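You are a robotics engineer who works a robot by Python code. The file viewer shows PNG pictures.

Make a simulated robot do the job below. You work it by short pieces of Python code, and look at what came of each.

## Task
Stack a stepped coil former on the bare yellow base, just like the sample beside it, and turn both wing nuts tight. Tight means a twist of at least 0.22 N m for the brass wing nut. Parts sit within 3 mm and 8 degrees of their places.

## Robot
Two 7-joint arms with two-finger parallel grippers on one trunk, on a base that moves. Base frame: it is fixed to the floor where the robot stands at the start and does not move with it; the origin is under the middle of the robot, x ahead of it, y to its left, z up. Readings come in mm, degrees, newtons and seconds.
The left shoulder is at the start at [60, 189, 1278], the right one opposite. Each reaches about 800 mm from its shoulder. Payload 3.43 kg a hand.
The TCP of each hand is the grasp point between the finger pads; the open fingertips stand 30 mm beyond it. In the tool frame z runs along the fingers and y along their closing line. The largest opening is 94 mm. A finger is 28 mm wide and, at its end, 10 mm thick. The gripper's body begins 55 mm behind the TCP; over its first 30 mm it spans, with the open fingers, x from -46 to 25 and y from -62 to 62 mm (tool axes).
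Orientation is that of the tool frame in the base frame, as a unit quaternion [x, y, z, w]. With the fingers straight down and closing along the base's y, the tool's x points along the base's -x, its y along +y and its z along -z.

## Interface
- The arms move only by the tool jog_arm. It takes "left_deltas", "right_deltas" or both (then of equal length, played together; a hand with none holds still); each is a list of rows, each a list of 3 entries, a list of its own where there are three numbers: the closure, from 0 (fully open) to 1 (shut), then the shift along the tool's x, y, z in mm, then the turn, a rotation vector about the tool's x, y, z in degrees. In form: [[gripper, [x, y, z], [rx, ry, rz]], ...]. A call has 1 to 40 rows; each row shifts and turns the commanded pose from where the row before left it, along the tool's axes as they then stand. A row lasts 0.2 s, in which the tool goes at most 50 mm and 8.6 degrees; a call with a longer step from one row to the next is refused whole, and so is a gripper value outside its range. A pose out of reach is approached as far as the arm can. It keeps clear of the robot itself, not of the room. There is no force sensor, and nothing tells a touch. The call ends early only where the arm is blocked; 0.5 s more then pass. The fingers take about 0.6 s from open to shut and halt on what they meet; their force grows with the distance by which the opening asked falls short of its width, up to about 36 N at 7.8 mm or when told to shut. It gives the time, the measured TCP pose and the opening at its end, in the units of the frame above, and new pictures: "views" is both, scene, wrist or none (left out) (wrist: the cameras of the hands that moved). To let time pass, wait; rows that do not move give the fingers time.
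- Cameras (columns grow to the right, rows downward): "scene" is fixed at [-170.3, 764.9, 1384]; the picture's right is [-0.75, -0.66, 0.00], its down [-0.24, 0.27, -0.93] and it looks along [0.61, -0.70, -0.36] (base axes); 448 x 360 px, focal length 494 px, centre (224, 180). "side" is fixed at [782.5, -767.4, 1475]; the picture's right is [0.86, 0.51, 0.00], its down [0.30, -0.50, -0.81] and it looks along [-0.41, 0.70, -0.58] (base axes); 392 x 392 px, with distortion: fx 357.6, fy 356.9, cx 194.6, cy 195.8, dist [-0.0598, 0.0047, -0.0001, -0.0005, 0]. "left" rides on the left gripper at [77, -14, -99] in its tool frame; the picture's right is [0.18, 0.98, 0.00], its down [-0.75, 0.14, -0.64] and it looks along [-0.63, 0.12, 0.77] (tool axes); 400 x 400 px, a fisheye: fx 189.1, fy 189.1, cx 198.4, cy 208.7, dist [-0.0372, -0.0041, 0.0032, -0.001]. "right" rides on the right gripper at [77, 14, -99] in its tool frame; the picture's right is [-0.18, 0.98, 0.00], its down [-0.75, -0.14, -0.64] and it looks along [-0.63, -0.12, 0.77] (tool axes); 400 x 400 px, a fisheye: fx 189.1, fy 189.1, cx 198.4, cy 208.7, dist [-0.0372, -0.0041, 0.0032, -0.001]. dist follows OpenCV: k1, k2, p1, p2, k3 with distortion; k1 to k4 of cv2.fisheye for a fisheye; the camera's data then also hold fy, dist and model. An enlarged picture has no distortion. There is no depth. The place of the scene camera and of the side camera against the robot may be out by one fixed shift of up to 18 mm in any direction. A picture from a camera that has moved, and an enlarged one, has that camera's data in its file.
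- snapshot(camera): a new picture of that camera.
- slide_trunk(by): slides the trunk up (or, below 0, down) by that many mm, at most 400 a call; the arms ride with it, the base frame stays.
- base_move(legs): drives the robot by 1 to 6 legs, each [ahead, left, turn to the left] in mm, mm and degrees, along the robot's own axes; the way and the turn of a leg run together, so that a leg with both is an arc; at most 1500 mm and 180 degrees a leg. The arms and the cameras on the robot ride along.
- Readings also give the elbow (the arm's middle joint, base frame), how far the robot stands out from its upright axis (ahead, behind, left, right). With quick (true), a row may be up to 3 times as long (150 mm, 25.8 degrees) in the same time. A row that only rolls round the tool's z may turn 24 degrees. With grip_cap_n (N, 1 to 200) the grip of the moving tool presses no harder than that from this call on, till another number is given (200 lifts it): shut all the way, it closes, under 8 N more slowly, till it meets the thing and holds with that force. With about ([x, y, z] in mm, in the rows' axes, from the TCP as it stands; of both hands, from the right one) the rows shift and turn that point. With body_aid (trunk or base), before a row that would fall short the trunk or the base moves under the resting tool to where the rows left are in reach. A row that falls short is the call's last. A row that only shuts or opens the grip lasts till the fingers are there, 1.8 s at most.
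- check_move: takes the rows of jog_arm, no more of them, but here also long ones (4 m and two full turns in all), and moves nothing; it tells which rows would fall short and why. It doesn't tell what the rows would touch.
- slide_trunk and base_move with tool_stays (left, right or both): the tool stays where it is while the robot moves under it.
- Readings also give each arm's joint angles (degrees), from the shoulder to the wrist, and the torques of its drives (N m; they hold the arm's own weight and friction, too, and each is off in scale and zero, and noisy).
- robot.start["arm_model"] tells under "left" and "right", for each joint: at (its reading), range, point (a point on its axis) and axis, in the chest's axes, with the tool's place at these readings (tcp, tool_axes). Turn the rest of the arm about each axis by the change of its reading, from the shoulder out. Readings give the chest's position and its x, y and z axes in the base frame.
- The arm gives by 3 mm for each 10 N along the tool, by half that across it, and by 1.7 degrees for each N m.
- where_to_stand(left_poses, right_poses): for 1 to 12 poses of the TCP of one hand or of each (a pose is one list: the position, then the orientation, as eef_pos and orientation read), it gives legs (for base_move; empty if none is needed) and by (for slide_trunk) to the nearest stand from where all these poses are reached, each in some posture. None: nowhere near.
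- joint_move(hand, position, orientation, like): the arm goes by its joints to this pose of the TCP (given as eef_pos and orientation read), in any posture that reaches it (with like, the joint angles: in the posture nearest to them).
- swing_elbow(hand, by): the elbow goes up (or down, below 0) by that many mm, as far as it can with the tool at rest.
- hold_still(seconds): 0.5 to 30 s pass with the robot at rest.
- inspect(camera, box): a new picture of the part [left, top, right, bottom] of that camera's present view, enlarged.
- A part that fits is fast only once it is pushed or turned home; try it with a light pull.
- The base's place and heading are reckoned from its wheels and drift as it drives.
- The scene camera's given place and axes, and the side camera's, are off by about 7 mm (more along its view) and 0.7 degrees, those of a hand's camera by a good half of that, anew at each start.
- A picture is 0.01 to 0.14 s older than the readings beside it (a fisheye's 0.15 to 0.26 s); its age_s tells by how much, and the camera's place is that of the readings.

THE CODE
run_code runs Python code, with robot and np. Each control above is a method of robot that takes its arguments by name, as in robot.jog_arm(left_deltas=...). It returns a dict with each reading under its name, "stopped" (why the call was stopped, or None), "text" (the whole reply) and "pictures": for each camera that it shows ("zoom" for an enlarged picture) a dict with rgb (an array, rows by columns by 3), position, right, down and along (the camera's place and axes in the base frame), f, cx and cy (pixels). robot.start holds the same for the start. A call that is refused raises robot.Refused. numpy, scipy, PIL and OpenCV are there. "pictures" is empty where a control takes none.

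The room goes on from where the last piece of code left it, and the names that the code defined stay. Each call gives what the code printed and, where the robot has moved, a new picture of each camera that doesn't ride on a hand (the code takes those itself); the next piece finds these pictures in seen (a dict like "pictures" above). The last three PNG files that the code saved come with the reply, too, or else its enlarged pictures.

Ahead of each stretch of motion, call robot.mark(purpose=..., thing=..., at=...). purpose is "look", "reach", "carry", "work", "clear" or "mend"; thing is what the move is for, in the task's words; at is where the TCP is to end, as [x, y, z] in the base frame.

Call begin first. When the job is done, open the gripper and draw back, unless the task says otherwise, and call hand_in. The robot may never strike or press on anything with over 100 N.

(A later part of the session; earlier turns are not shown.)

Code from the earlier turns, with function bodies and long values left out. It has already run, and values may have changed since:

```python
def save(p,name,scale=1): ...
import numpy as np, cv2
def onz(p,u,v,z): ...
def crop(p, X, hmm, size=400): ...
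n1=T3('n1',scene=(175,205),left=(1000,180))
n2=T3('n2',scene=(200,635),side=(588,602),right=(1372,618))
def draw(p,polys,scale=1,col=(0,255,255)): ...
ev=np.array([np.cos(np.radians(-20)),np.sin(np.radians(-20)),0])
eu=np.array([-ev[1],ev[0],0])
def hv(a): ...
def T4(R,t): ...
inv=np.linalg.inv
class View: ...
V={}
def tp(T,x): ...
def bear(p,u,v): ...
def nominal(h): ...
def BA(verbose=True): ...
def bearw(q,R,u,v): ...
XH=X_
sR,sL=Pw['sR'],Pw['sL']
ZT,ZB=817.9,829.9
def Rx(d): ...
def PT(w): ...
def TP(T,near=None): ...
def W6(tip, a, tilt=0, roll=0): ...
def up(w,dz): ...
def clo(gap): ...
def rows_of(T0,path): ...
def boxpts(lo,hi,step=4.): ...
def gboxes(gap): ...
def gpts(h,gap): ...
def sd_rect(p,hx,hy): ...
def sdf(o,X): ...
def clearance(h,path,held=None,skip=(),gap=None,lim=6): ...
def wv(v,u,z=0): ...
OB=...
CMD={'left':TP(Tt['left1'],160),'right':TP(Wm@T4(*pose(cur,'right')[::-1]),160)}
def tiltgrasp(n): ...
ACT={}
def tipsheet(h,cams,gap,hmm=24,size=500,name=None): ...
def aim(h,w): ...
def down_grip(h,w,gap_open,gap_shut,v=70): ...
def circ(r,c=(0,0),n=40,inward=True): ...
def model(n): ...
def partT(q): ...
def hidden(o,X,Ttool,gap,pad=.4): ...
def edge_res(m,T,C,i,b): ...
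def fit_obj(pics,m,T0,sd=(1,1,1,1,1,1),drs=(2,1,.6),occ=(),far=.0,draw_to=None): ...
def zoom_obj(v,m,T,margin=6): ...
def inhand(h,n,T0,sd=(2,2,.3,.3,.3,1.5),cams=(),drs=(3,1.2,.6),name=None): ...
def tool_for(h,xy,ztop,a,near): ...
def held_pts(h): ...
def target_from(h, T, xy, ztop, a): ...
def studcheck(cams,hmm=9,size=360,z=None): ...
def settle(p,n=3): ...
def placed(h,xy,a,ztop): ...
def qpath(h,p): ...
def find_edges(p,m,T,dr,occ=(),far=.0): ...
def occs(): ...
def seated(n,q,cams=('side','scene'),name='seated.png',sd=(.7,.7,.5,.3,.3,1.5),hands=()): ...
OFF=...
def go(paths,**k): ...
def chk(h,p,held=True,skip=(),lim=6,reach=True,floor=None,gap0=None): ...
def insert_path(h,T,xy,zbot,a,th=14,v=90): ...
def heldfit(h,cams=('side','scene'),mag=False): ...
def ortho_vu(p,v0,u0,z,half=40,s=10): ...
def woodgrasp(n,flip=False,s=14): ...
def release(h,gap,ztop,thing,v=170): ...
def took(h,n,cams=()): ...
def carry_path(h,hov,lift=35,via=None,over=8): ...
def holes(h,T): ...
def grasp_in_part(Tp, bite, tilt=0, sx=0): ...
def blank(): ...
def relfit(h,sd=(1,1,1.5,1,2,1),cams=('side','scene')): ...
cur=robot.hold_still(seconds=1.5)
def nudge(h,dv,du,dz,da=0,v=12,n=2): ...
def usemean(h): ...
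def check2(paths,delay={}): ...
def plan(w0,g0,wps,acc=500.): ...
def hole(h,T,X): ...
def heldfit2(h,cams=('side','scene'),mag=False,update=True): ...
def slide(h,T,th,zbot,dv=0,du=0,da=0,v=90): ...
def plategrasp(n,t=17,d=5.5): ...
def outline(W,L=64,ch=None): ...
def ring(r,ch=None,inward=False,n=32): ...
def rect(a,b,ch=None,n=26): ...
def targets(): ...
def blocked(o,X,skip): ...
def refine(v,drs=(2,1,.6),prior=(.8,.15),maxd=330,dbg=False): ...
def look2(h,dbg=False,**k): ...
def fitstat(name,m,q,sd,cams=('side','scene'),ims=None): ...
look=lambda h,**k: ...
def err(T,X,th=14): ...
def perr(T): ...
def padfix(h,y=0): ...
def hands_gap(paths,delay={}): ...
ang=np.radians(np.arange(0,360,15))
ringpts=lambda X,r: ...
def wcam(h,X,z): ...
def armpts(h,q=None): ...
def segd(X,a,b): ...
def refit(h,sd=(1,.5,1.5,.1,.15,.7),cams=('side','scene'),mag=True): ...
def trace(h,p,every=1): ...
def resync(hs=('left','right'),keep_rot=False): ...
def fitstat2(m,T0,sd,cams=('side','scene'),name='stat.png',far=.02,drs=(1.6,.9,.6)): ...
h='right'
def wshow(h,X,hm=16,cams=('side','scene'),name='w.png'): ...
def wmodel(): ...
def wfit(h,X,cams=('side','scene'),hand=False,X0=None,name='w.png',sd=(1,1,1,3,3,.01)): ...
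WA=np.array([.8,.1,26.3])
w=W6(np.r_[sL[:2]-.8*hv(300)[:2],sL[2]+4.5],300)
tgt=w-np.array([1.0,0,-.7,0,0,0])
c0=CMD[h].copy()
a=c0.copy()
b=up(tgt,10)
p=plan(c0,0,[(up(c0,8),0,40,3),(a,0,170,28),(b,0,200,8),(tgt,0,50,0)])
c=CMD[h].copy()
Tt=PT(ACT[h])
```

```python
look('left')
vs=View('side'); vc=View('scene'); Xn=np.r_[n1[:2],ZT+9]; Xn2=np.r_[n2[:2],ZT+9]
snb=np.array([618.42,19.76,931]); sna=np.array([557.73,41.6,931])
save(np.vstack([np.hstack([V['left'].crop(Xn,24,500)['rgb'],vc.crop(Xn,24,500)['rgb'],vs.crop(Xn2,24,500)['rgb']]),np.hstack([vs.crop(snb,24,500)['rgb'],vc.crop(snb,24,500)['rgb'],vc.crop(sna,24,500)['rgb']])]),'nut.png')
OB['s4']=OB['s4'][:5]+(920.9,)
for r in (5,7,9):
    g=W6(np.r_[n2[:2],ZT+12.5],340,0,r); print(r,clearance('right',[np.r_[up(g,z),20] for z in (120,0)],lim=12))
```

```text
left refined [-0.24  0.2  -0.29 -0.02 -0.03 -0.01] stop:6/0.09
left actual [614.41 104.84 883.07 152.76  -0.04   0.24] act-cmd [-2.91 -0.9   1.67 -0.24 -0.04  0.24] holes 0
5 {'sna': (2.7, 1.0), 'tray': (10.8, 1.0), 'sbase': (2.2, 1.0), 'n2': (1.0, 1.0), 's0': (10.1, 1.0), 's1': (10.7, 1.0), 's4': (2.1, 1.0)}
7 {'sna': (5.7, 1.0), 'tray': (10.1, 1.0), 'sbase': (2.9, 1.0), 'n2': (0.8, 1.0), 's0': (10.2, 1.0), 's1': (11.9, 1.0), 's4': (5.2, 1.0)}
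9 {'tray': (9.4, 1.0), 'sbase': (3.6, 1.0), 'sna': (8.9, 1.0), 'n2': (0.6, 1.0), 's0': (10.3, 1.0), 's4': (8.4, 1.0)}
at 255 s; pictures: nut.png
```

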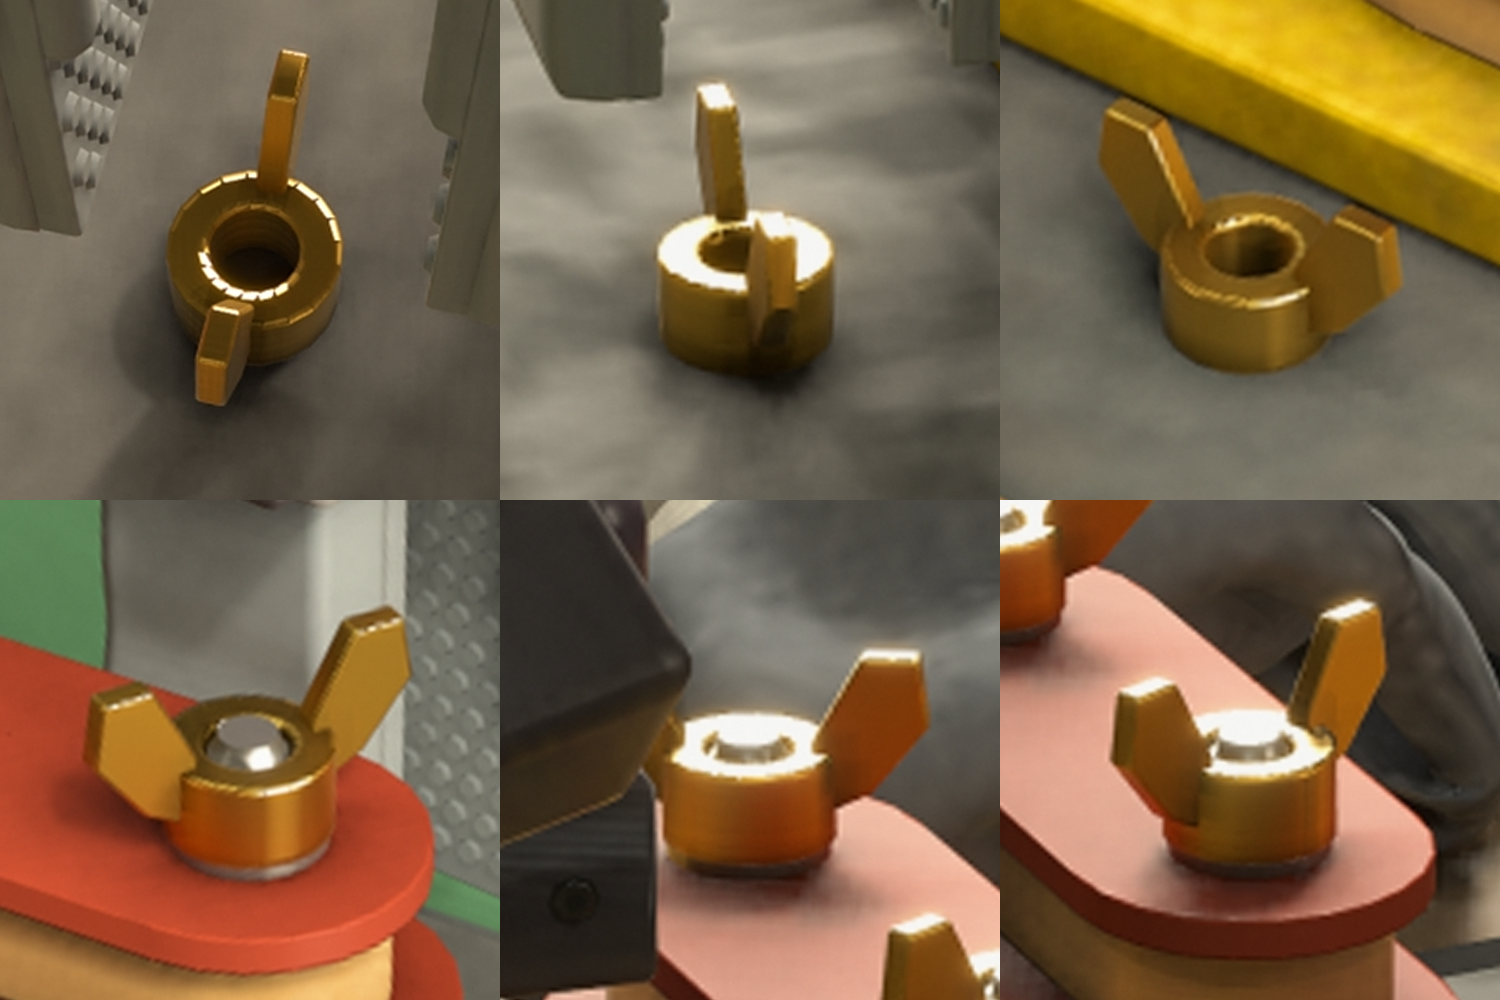

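```python
h='right'; c0=CMD[h].copy(); top=c0.copy(); top[2]=980
hn=W6(np.r_[n2[:2],ZT+19+13],340,0,8)-np.array([1.2,-.3,0,0,0,0]); mid=hn.copy(); mid[2]=980; mid[3]=337; mid[:3]-=4*eu
p=np.vstack([np.r_[c0,24],np.r_[c0,24],plan(c0,24,[(top,24,120,10),(mid,17,200,25),(hn,16,150,0)])])
trace(h,p,3); c=chk(h,p,held=False,lim=14); print(hands_gap({h:p}))
assert all(v[0]>4 for k,v in c.items() if k not in('p5',))
X=tp(PT(hn),gpts('right',16)); P=armpts('left'); print([round(segd(X,P[i],P[i+1])) for i in range(1,7)])
robot.mark(purpose='reach',thing='brass wing nut',at=list(np.round(hn[:3]-[0,0,19])))
go({h:settle(p,3)}); look(h)
vs=View('side'); vc=View('scene')
save(np.hstack([V[h].crop(Xn2,26,500)['rgb'],vs.crop(Xn2,26,500)['rgb'],vc.crop(np.r_[sL[:2],924],16,500)['rgb']]),'w.png')
```

```text
0 [950. 300.   0.] [-45.  34.  38.  69.   0.  39. -95.]
3 [977. 300.   0.] [-45.  31.  37.  71.   0.  42. -95.]
6 [980. 318.   0.] [ -44.   36.   33.   64.    2.   43. -116.]
9 [970. 337.   0.] [ -42.   46.   29.   54.    8.   46. -140.]
12 [889. 340.   0.] [ -42.   58.   29.   47.    9.   41. -144.]
13 [880. 340.   0.] [ -42.   59.   28.   46.    9.   41. -145.]
right 14 rows; near: {'sL': (7.8, 0.0), 'E': (4.4, 0.0), 'F': (8.3, 0.0), 'p5': (0.4, 0.0), 'sna': (7.5, 14.0), 'n2': (12.1, 14.0), 's0': (13.6, 14.0)}
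[118, 118, 118, 118, 117, 112, 103, 92, 83, 76, 69, 64, 60, 58, 58]
[304, 219, 166, 128, 115, 105]
right t 259.5 read-cmd [ 1.56  0.41 -1.71 -0.22  0.06  0.05] gap 18.1 q [-41.8, 59.5, 28.2, 46.8, 9.0, 40.2, -144.2] chest z 1193.9
right refined [ 0.02  0.53  0.51 -0.    0.03  0.06] base:6/0.24 sR:10/0.16 stop:13/0.07
right actual [541.04 -20.   877.81 339.72   0.11   8.02] act-cmd [ 0.9   0.32 -1.79 -0.28  0.11  0.02] holes 0
at 260 s; pictures: scene, side, w.png
```

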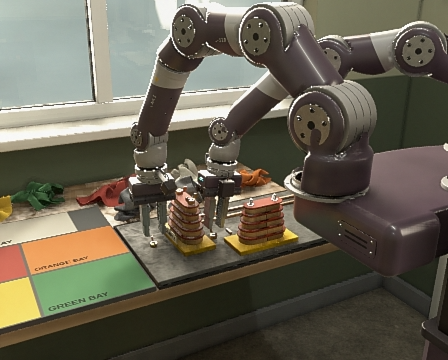

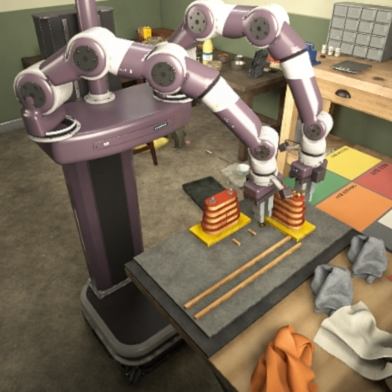

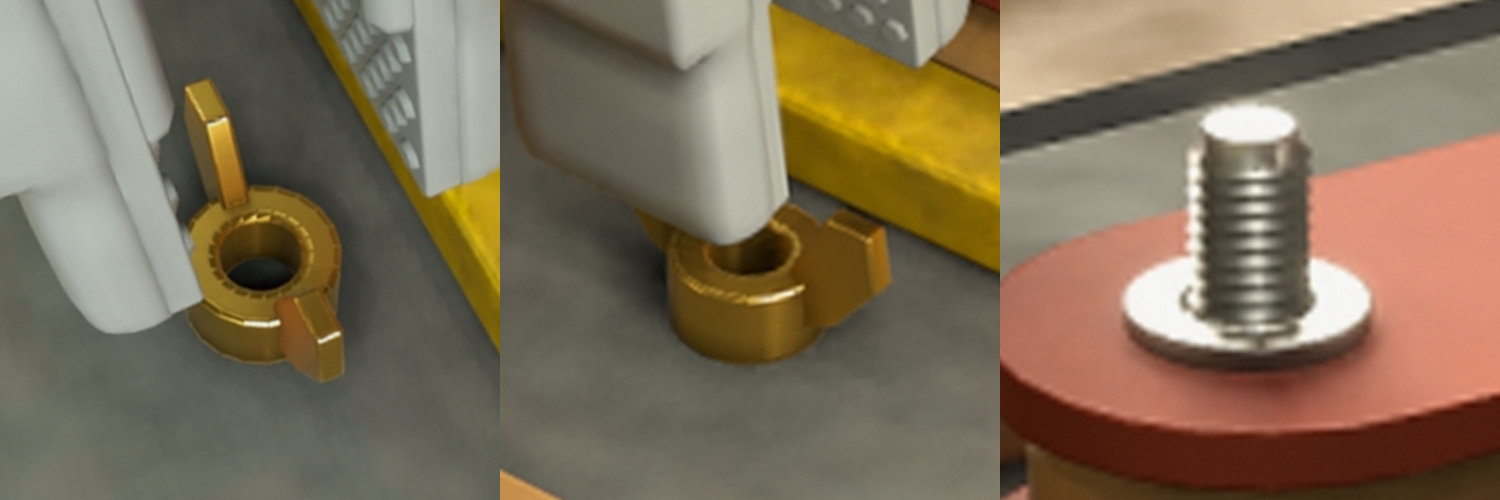

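```python
q=V[h].crop(Xn2,26,500)
for z in (18,19):
    A=onz(q,201,88,ZT+z); B=onz(q,319,315,ZT+z); print(z,(A+B)/2,np.linalg.norm(A-B),np.degrees(np.arctan2(*(B-A)[1::-1])))
print(onz(q,263,254,ZT+9),n2)
WP=np.array([(6.3,9),(11.6,18.7),(16.8,18.7),(17.8,12.2),(12.7,5.3),(8.3,3.5)])
def nutwire():
    L=[]
    for r,z in ((8.3,9),(8.3,0),(4.3,9)): L.append(np.c_[r*np.cos(ang),r*np.sin(ang),0*ang+z])
    for s in (1,-1):
        for y in (1.4,-1.4):
            for a,b in zip(WP[:-1],WP[1:]):
                t=np.linspace(0,1,4)[:,None]; e=a+(b-a)*t; L.append(np.c_[s*e[:,0],0*t+y,e[:,1]])
    return np.vstack(L)
NW=nutwire()
def nshow(Tn,views,hm=24,name='nut.png',extra=None,cz=9):
    c=tp(Tn,[0,0,cz]); ims=[]
    for v in views:
        q=v.crop(c,hm,500)
        if extra is not None: q['rgb']=draw(q,[extra],col=(0,255,0))
        ims.append(draw(q,[tp(Tn,NW)]))
    save(np.hstack(ims),name)
C=onz(q,263,254,ZT+9)
nshow(partT([*C[:2],ZT,-20]),[V[h]],name='a.png'); nshow(partT([*n2[:2],ZT,-20]),[vs],name='b.png')
nshow(partT([*snb[:2],922.3,55]),[vs,vc],name='c.png')
```

```text
18 [542.68 -15.57 835.9 ] 29.13492157620769 -19.838987653551328
19 [543.13 -16.01 836.9 ] 28.927761289075164 -19.83898765355132
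[544.05 -16.05 826.9 ] [542.77 -16.7  826.81]
at 260 s; pictures: a.png, b.png, c.png
```

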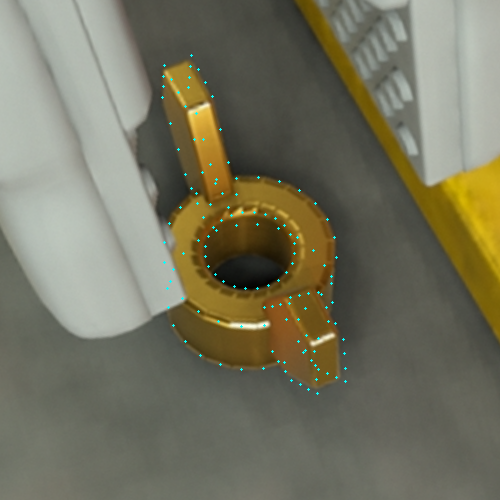

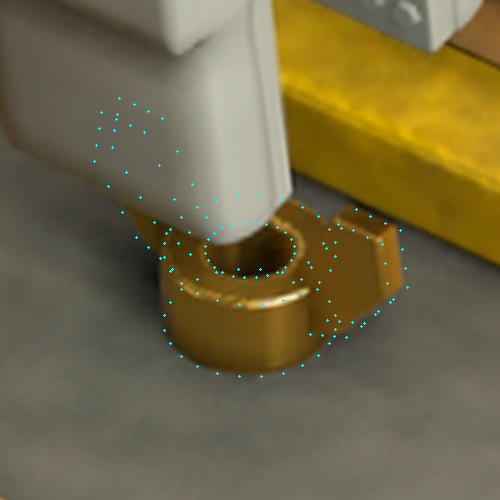

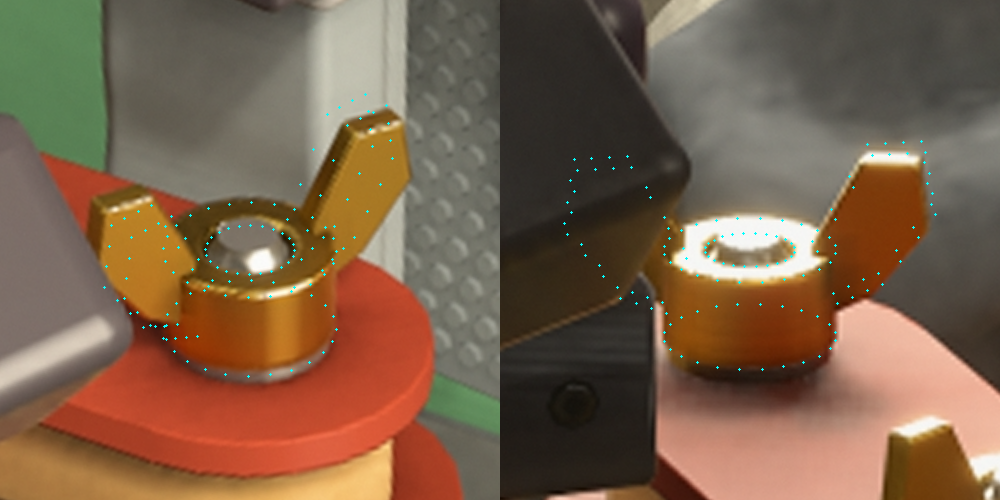

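```python
WP=np.array([(6.3,9),(11.4,18),(16.4,18),(17.3,12),(12.5,5.3),(8.2,3.5)]); NW=nutwire(); NW[:48,:2]*=8.15/8.3
def tipwire(h,w=None):
    g=cur[h+'_finger_gap']/2+.7; L=[]
    for s in (1,-1):
        t=np.linspace(-13.9,13.9,8); L.append(np.c_[t,0*t+s*g,0*t+30])
        for x in (13.9,-13.9): z=np.linspace(20,30,5); L.append(np.c_[0*z+x,0*z+s*g,z])
    return tp(PT(ACT[h] if w is None else w),np.vstack(L))
wA=ACT[h].copy(); wA[:2]-=(C-n2)[:2]
ct=tp(PT(wA),[0,0,27]); save(np.hstack([draw(v.crop(ct,24,600),[tipwire(h,wA)]) for v in (vs,vc)]),'a.png')
```

```text
at 260 s; pictures: a.png
```

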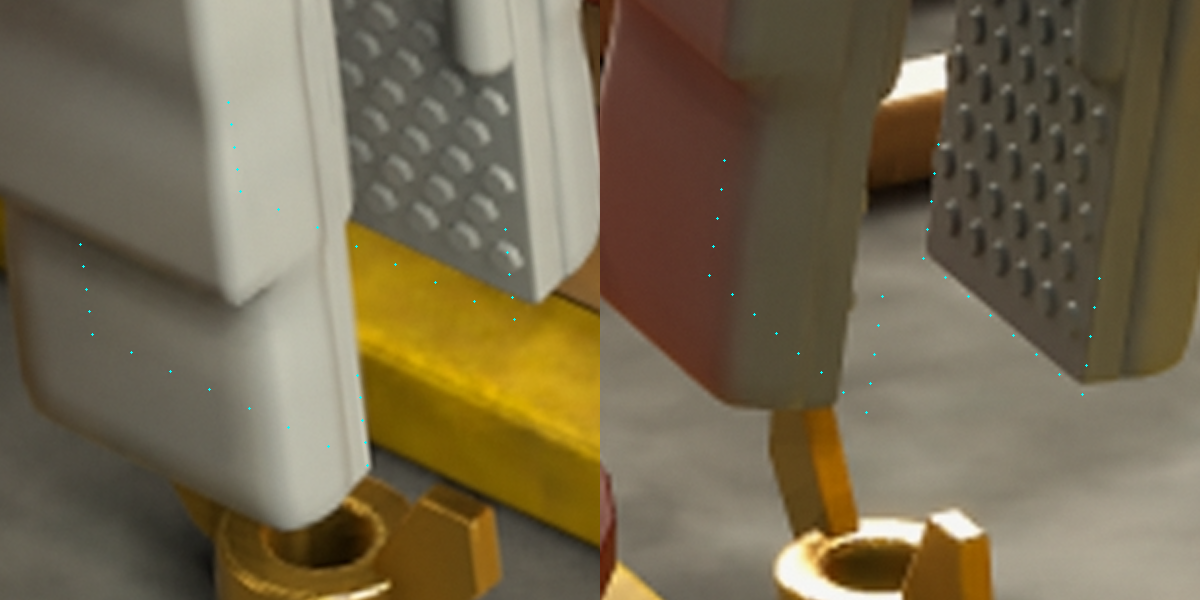

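```python
vh=View(h); vh.T=PT(ACT[h])@XH[h]; vs=View('side'); vc=View('scene')
ct=np.r_[n2[:2],ZT+20]; ims=[]
for v,Xn_ in ((vh,C),(vs,n2),(vc,n2)):
    q=v.crop(ct,28,600); q['rgb']=draw(q,[tp(partT([*Xn_[:2],ZT,-20]),NW)],col=(0,255,0)); ims.append(draw(q,[tipwire(h)]))
save(np.hstack(ims),'a.png'); print(robot.snapshot(camera='right')['text'][:400])
```

```text
taken
at 260 s; pictures: a.png
```

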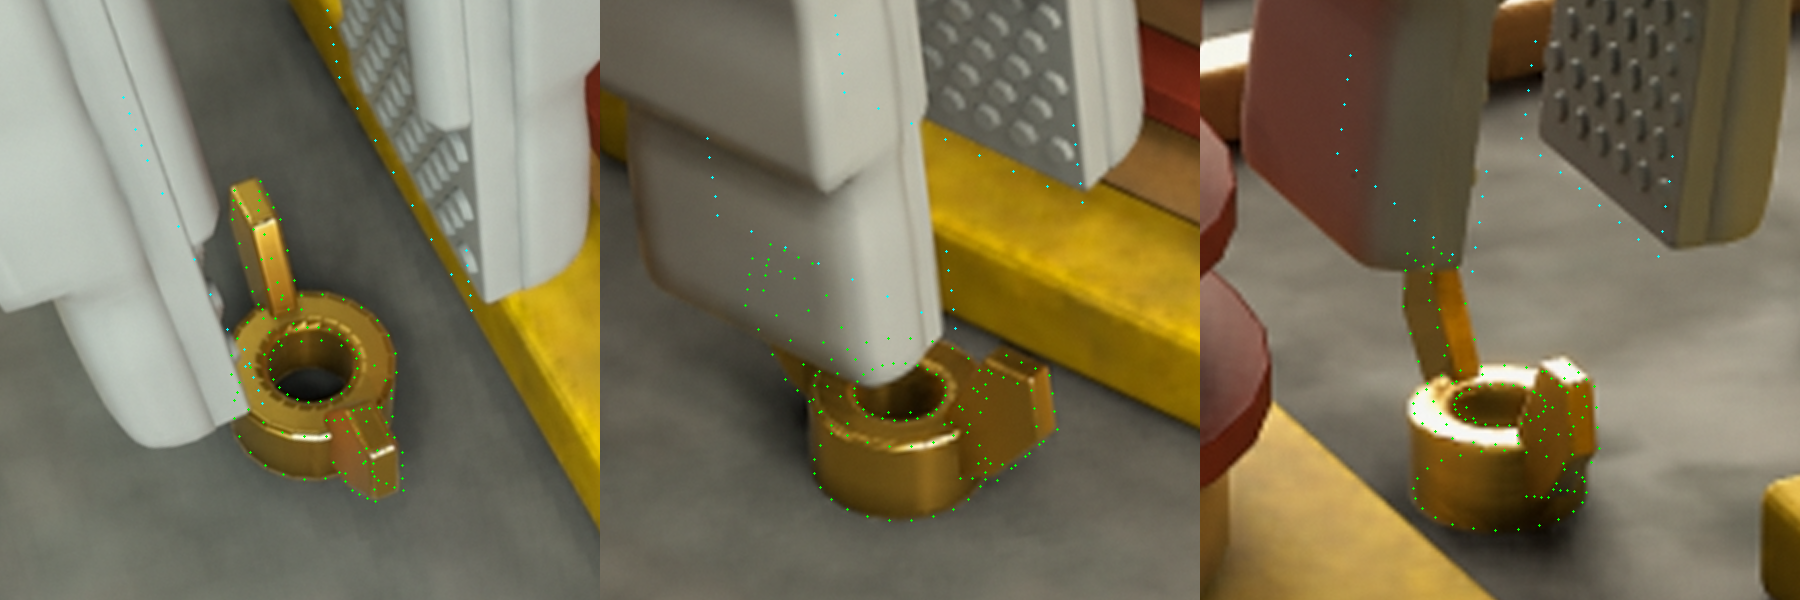

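```python
tipT=C-.5*ev-1.0*eu; tipT[2]=ZT+13.2-.65
g=W6(tipT,*ACT[h][3:]); d=ACT[h]-g; print(d[:3]@ev,d[:3]@eu,d[2])
c=aim(h,g); p=plan(CMD[h],16,[(up(c,9),14,45,3),(c,12,25,0)]); chk(h,p,held=False,lim=9,reach=False)
go({h:settle(p,3)})
vh=View(h); vh.T=PT(ACT[h])@XH[h]; vs=View('side'); vc=View('scene')
ct=np.r_[n2[:2],ZT+12]; ims=[]
for v,Xn_ in ((vh,tipT+eu),(vs,n2),(vc,n2)):
    q=v.crop(ct,26,600); q['rgb']=draw(q,[tp(partT([*Xn_[:2],ZT,-20]),NW)],col=(0,255,0)); ims.append(draw(q,[tipwire(h)]))
save(np.hstack(ims),'a.png')
```

```text
-0.9002316114648232 0.44414214772951094 17.657079907631214
right 4 rows; near: {'sna': (6.8, 0.0), 'n2': (-2.9, 4.0), 'sbase': (4.9, 4.0), 's4': (6.8, 4.0)}
right t 261.6 read-cmd [-0.13 -0.17 -0.25 -0.21 -0.05  0.03] gap 12.0 q [-41.6, 62.3, 27.7, 45.1, 9.2, 39.7, -144.6] chest z 1193.9
at 262 s; pictures: scene, side, a.png
```

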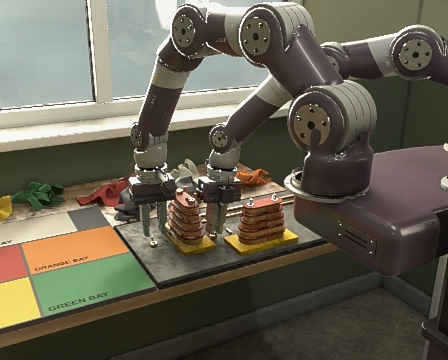

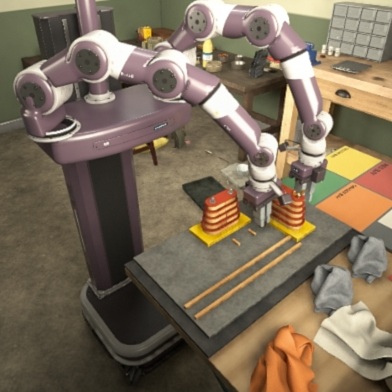

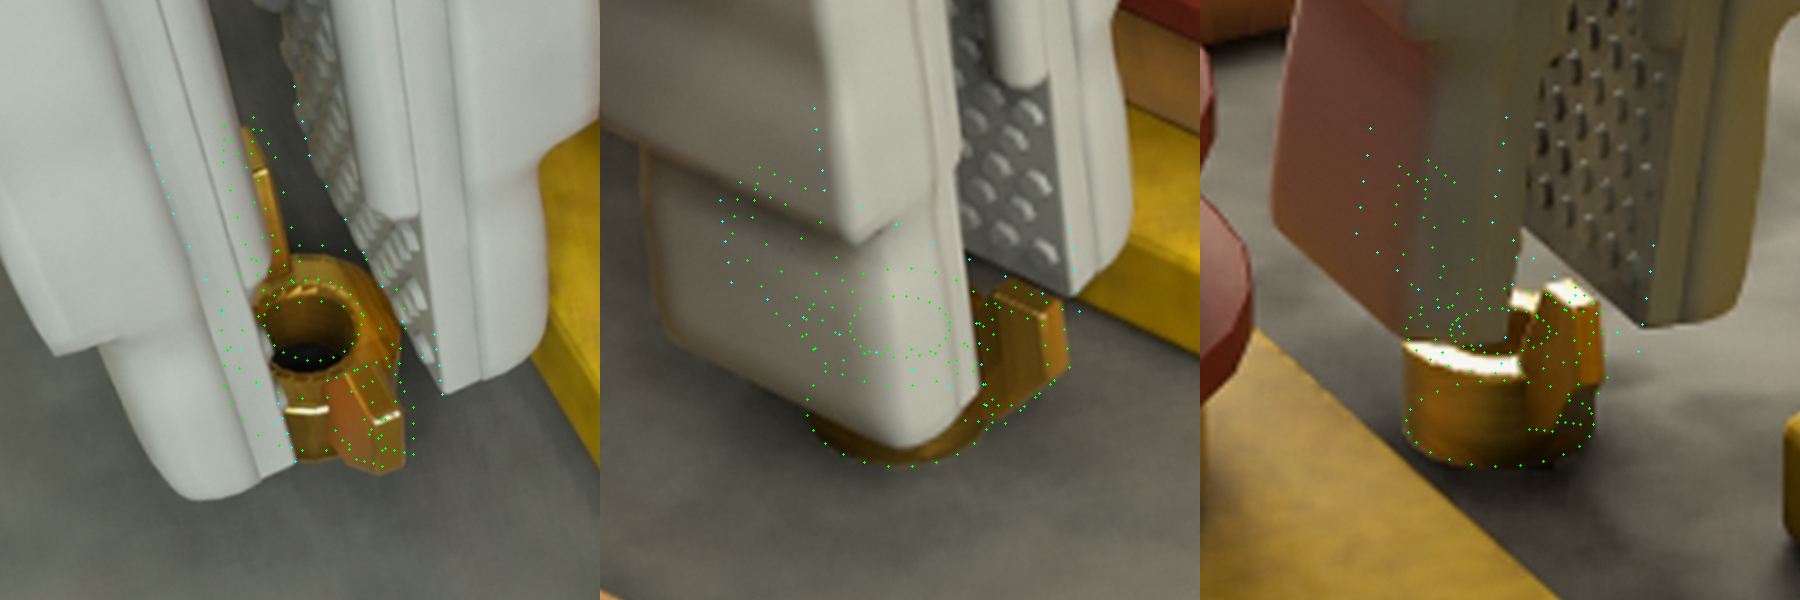

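```python
c=up(CMD[h],-1.6); go({h:np.array([np.r_[up(c,.6),12],np.r_[c,12],np.r_[c,6],np.r_[c,0],np.r_[c,0],np.r_[c,0]])},grip_cap_n=200)
OFF[h][2]+=2.1; ACT[h]=CMD[h]+OFF[h]; print(cur['right_joint torques'])
NH=T4(np.diag([1.,-1,-1]),[0,0,30+12.3])
vh=View(h); vh.T=PT(ACT[h])@XH[h]; vs=View('side'); vc=View('scene')
nshow(PT(ACT[h])@NH,[vh,vs,vc],extra=tipwire(h))
```

```text
right t 263.2 read-cmd [ 1.98 -0.86 -0.85 -0.36  0.15  0.19] gap 2.2 q [-41.6, 62.6, 27.7, 44.9, 9.4, 39.5, -144.8] chest z 1193.9
[0.12, -17.51, -9.75, -4.71, 0.24, -0.14, 0.03]
at 263 s; pictures: scene, side, nut.png
```

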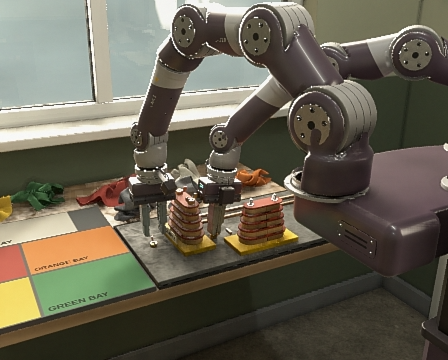

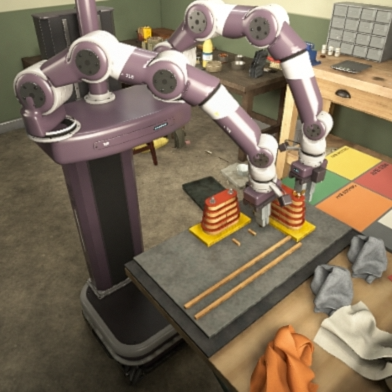

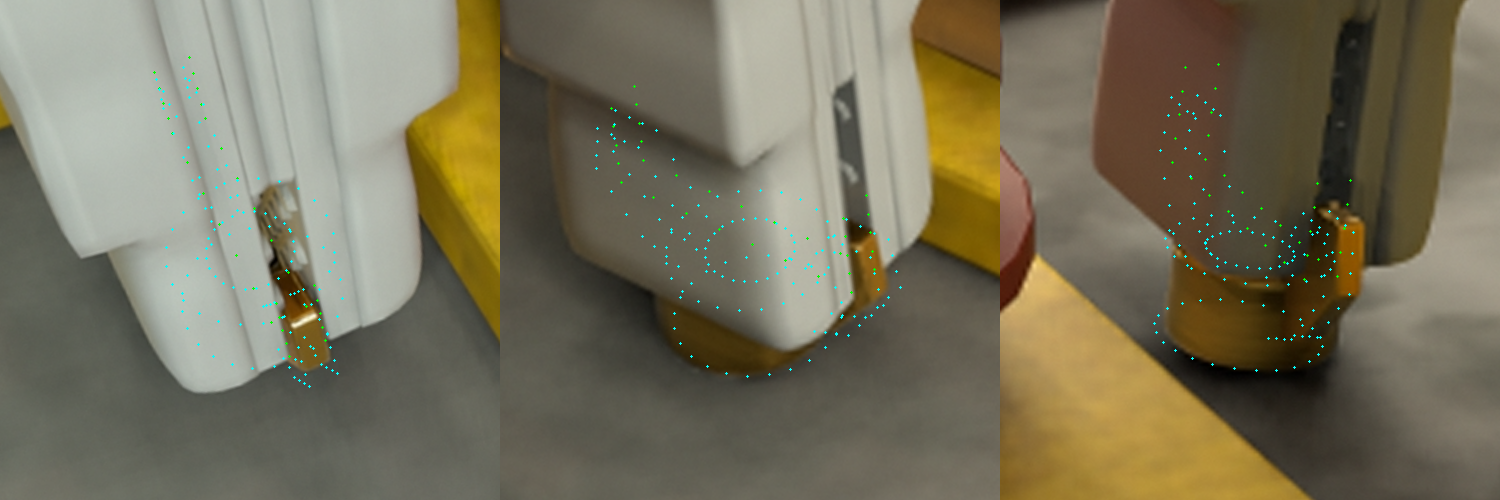

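```python
OB.pop('n2'); NH=T4(np.diag([1.,-1,-1]),[-1,0,30+11.8])
w=W6(np.r_[sR[:2]+1*hv(358)[:2],sR[2]+6.5+11.8],358); tgt=w-np.array([1.2,0,-.5,0,0,0])
c0=CMD[h].copy(); a=c0.copy(); a[2]=tgt[2]+12; a[:3]-=15*eu; a[5]=4; a[3]+=2; b=up(tgt,10)
p=plan(c0,0,[(up(c0,20),0,60,8),(a,0,170,30),(b,0,200,8),(tgt,0,50,0)])
trace(h,p,3); c=clearance(h,np.vstack([np.r_[CMD[h],0],p]),tp(NH,NW),(),3,12); print(c); print(robot.check_move(right_deltas=rows_of(PT(CMD[h]),p))['text']); print(hands_gap({h:p}))
```

```text
0 [868. 340.   0.] [ -42.   62.   28.   45.    9.   40. -145.]
3 [922. 341.   0.] [ -42.   53.   28.   50.    7.   44. -144.]
6 [992. 345.   0.] [ -41.   40.   29.   59.    4.   49. -146.]
9 [992. 357.   0.] [ -39.   22.   40.   79.    1.   39. -158.]
11 [982. 358.   0.] [ -39.   21.   41.   81.    0.   36. -159.]
{'tray': (11.1, 0.0), 'sbase': (9.5, 0.0), 'sna': (7.9, 1.0), 's4': (7.4, 0.0), 'held-tray': (-0.1, 0.0), 'held-sbase': (10.9, 1.0), 'held-sR': (7.6, 12.0)}
every row is in reach
[60, 59, 59, 59, 62, 70, 75, 91, 115, 146, 168, 176, 176]
at 263 s; pictures: scene, side
```

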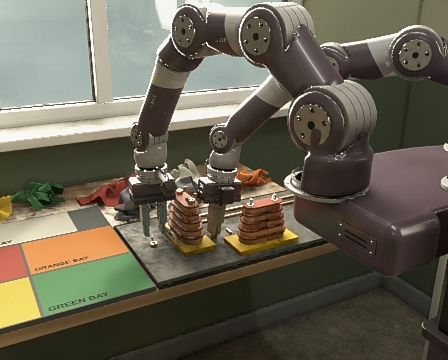

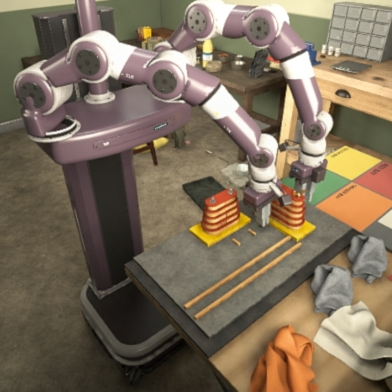

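```python
robot.mark(purpose='carry',thing='brass wing nut',at=list(np.round(w[:3])))
go({h:settle(p,3)}); look(h); print(cur['right_joint torques'], cur["right joints allow a turn about the tool's z of"])
vs=View('side'); vc=View('scene')
nshow(PT(ACT[h])@NH,[V[h],vs,vc],extra=np.vstack([tipwire(h),ringpts(sR,2.95)]),cz=4)
```

```text
right t 266.3 read-cmd [ 0.7  -2.03 -0.66 -0.19 -0.11 -0.  ] gap 2.2 q [-38.6, 21.4, 41.4, 80.7, 0.0, 36.4, -159.0] chest z 1193.9
right refined [-0.76 -0.06 -0.25  0.02  0.03  0.03] base:25/0.06 sL:30/0.05 top:37/0.04
right actual [ 435.86 -110.84  981.7   357.86   -0.13   -0.  ] act-cmd [ 0.81 -2.04  0.15 -0.14 -0.13 -0.  ] holes 0
[0.6, -12.51, -9.28, -4.45, 0.03, 0.02, 0.08] [330.0, -10.0]
at 266 s; pictures: scene, side, nut.png
```

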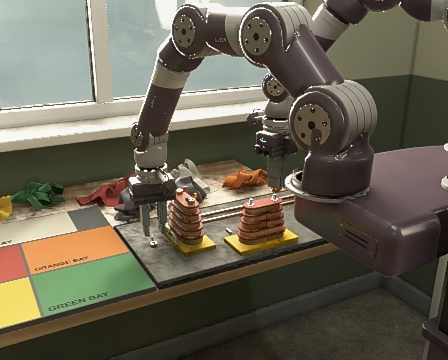

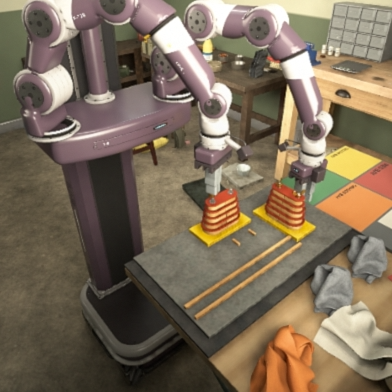

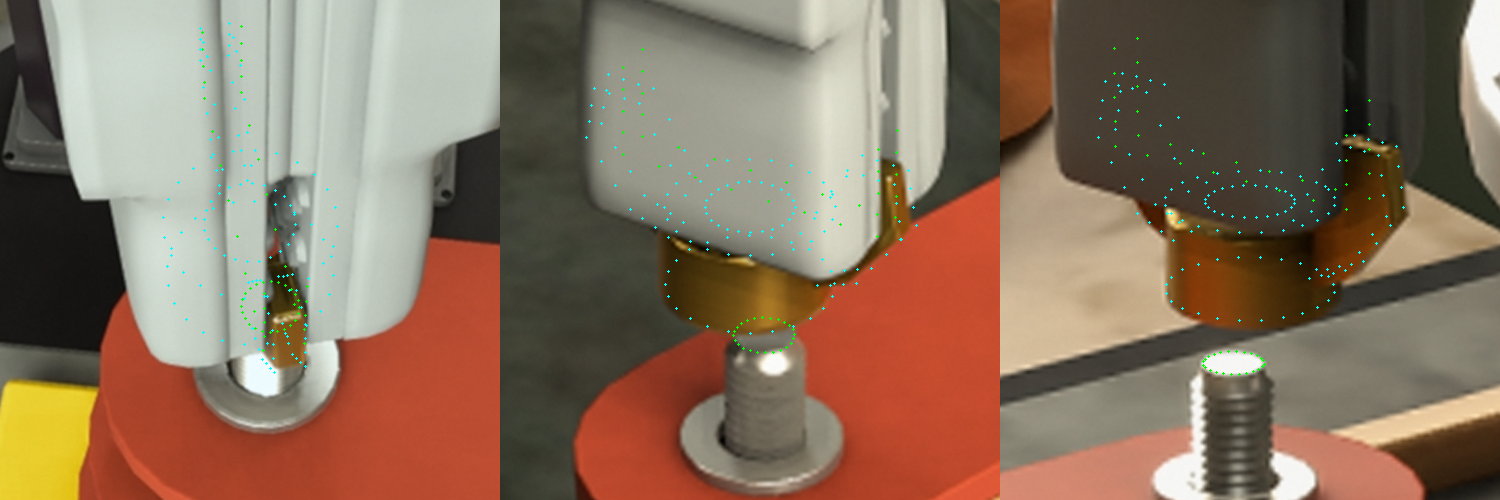

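```python
def nutfit(X0,S,name='nut.png',sd=(1.5,1.5,1.5,.01,.01,.01),a=None,drs=(1.3,.8,.5),hm=17,quiet=False):
    Xr,Nr=circ(8.1,n=72,inward=True); m=dict(X=np.c_[Xr,np.zeros(72)],N=np.c_[Nr,np.zeros(72)],K=np.zeros(72,int),ch=None)
    vs=[View('side'),View('scene')]; pics=[v.zoom(X0+[0,0,4],max(12,24/np.linalg.norm(X0-v.T[:3,3])*v.raw['f'])) for v in vs]
    T,x,e,sg=fit_obj(pics,m,T4(np.eye(3),X0),sd,drs,occ=occs(),far=.05); d=T[:3,3]-S
    print('fit shift',x[:5],e,'| nut bottom - stud v,u,z',np.array([d@ev,d@eu,d[2]])); ims=[]
    for p in pics:
        q=crop(p,T[:3,3]+[0,0,3],hm,600); q['rgb']=draw(q,[ringpts(S,2.95)],col=(0,255,0)); ims.append(draw(q,[tp(T,m['X'][::2]),tp(T,m['X'][::2]+[0,0,8.7])]))
    save(np.hstack(ims),name); return T[:3,3]
Xn=nutfit(tp(PT(ACT[h])@NH,[0,0,0]),sR); print(tp(inv(PT(ACT[h])),Xn))
```

```text
fit shift [-0.72  0.3  -0.67  0.   -0.  ] [(31, 0.06), (26, 0.06)] | nut bottom - stud v,u,z [-0.54 -2.04  6.48]
[-1.73 -0.27 42.47]
at 266 s; pictures: nut.png
```

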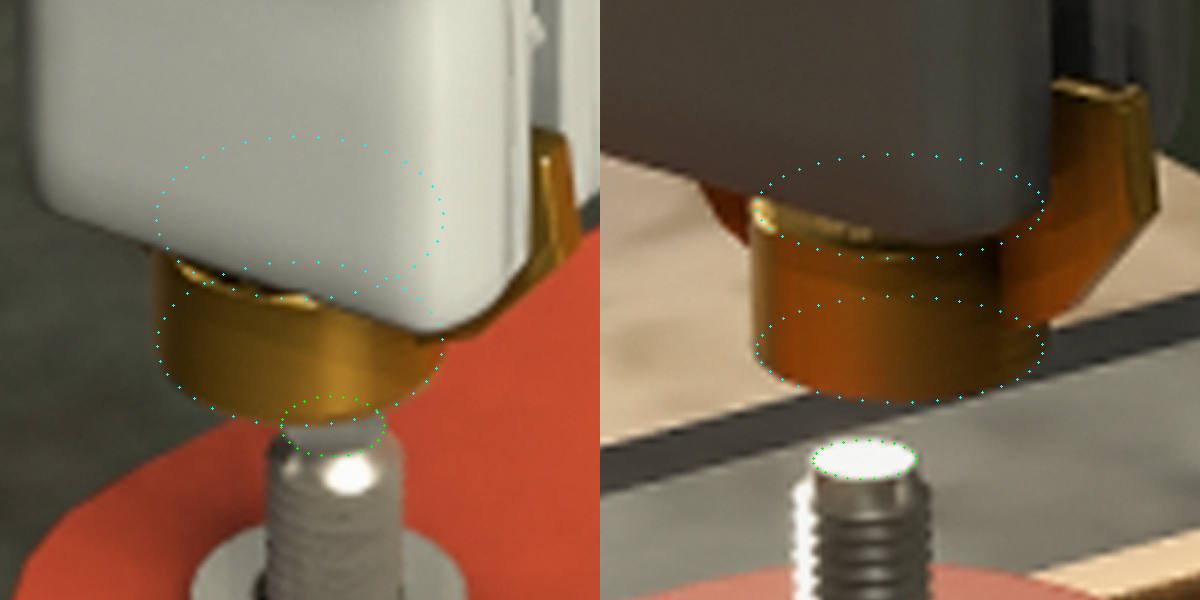

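```python
NH=T4(np.diag([1.,-1,-1]),tp(inv(PT(ACT[h])),Xn))
nudge(h,.4,1.3,-4.9,n=3); Xn=nutfit(Xn+.5*ev+1.7*eu+[0,0,-4.6],sR)
```

```text
right t 267.6 read-cmd [ 1.07 -1.01  0.04 -0.19  0.    0.  ] gap 2.2 q [-38.9, 22.2, 41.6, 80.3, 0.0, 35.9, -158.7] chest z 1193.9
fit shift [-0.56  1.08 -0.55  0.    0.  ] [(30, 0.09), (29, 0.04)] | nut bottom - stud v,u,z [-0.94  0.48  1.33]
at 268 s; pictures: scene, side, nut.png
```

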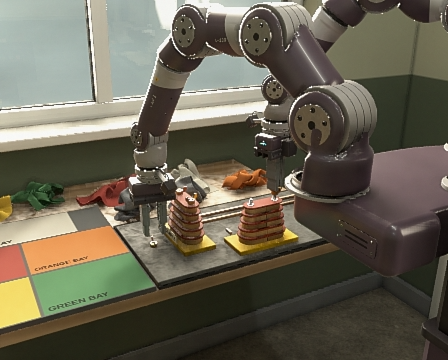

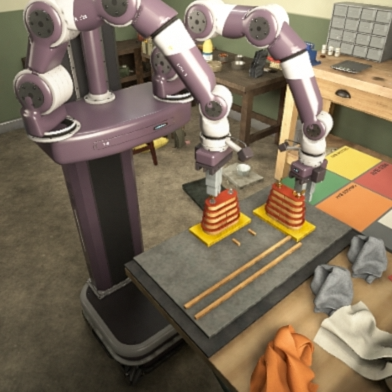

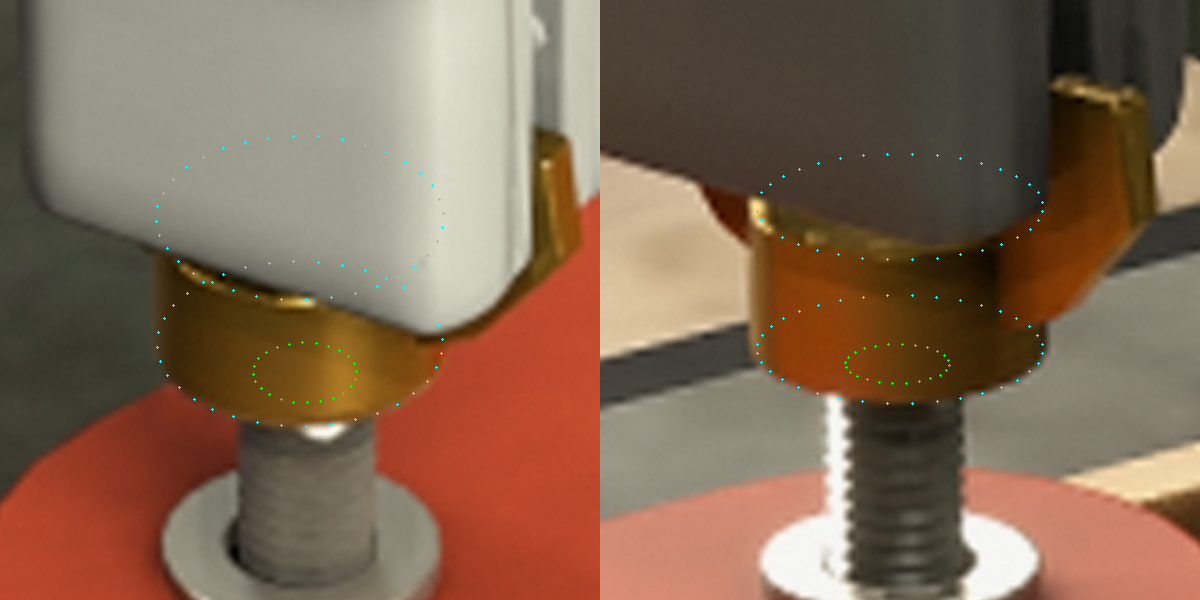

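```python
print(cur['right_joint torques'])
look(h); vs=View('side'); vc=View('scene'); print(tp(inv(PT(ACT[h])),Xn))
NH0=T4(np.diag([1.,-1,-1]),[-1,0,30+11.8])
nshow(PT(ACT[h])@NH0,[V[h],vs,vc],extra=np.vstack([tipwire(h),ringpts(sR,2.95)]),cz=4)
```

```text
[0.5, -12.82, -9.34, -4.1, 0.03, -0.02, 0.04]
right refined [-0.37 -0.13  0.85  0.    0.03  0.04] base:25/0.08 sR:6/0.19 sL:30/0.04 top:39/0.04
right actual [ 436.42 -108.38  976.71  357.87   -0.07   -0.  ] act-cmd [ 0.55 -0.66  0.05 -0.13 -0.07 -0.  ] holes 0
[-1.85 -0.32 42.63]
at 268 s; pictures: nut.png
```

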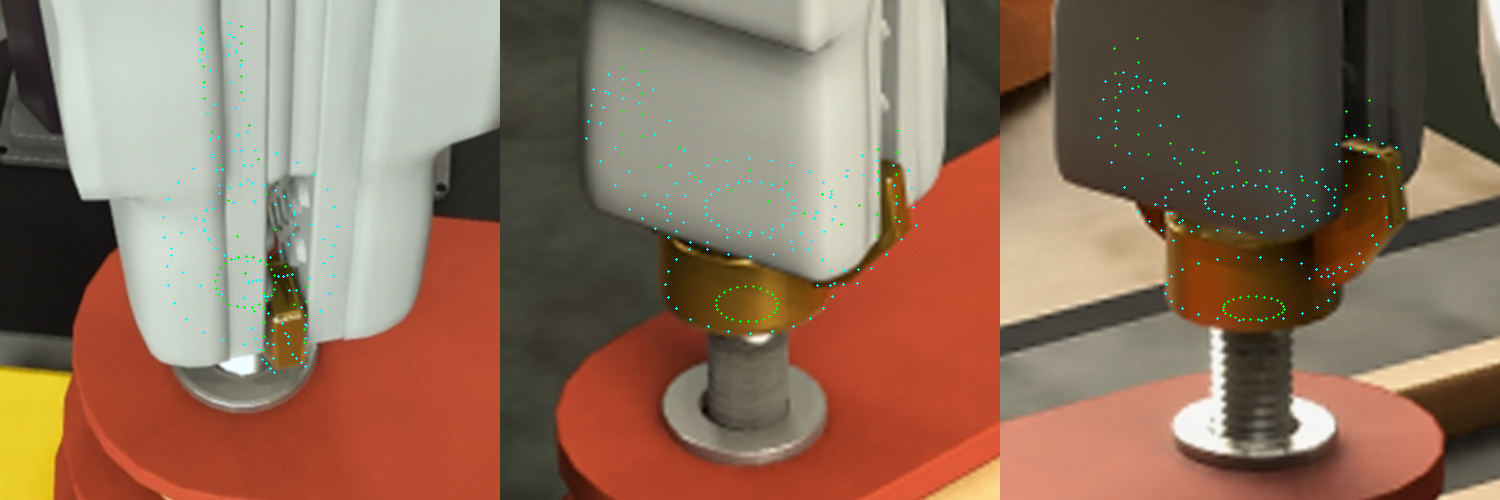

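```python
c=CMD[h].copy(); c[:3]+=.8*ev-.4*eu
go({h:settle(plan(CMD[h],0,[(up(c,-.5),0,5,.2),(up(c,-3.2),0,7,0)]),3)}); print(cur['right_joint torques'])
Xn=nutfit(sR+[0,0,-1.3],sR)
```

```text
right t 269.1 read-cmd [ 0.25  0.14 -0.96 -0.19  0.    0.  ] gap 2.2 q [-38.9, 22.6, 41.7, 80.1, -0.1, 35.4, -158.6] chest z 1193.9
[0.37, -12.71, -9.0, -3.82, 0.13, 0.13, 0.08]
fit shift [-0.45  0.56 -0.73  0.    0.  ] [(31, 0.07), (28, 0.06)] | nut bottom - stud v,u,z [-0.62  0.38 -2.03]
at 269 s; pictures: scene, side, nut.png
```

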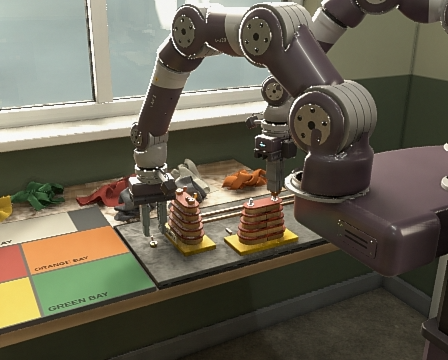

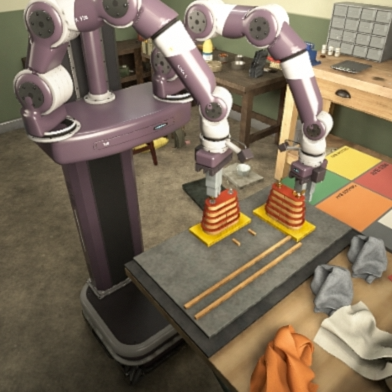

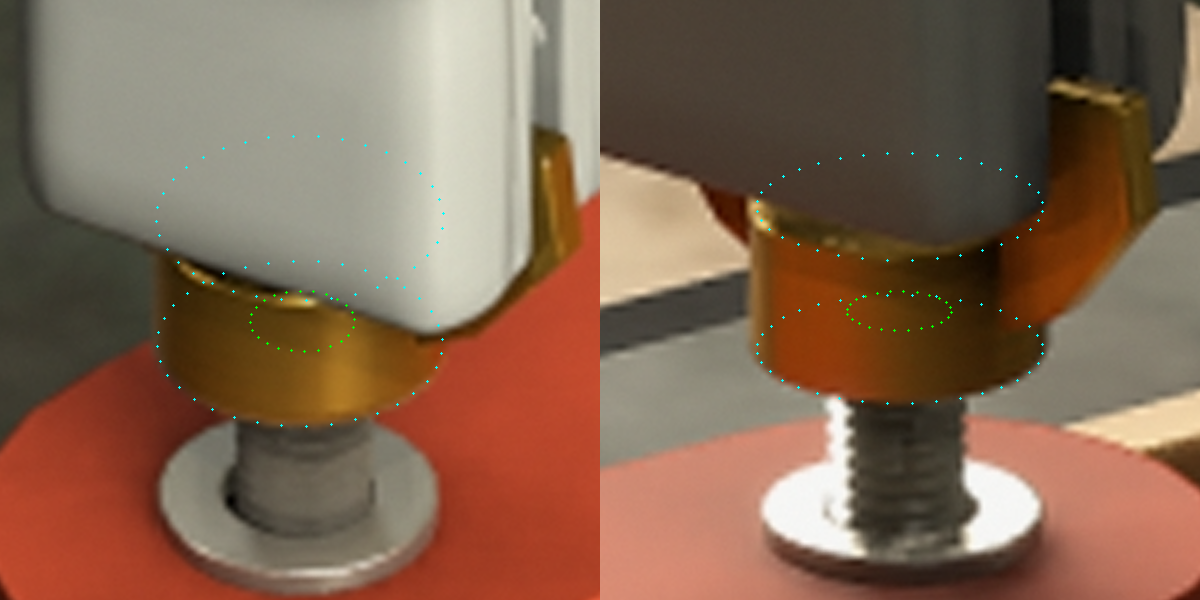

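```python
robot.mark(purpose='work',thing='brass wing nut',at=list(np.round(ACT[h][:3]-[0,0,5])))
nudge(h,.2,-.1,-1.5,v=6,n=3); print(cur['right_joint torques'])
Xn=nutfit(Xn+[0,0,-.8],sR)
```

```text
right t 270.4 read-cmd [ 1.5   0.91 -0.66 -0.19 -0.11 -0.  ] gap 2.2 q [-38.7, 23.0, 41.7, 79.8, 0.0, 35.4, -158.8] chest z 1193.9
[0.47, -12.97, -9.33, -4.1, 0.03, -0.01, 0.07]
fit shift [ 0.86 -0.39 -0.9   0.    0.  ] [(24, 0.08), (29, 0.04)] | nut bottom - stud v,u,z [ 0.32  0.31 -3.73]
at 270 s; pictures: scene, side, nut.png
```

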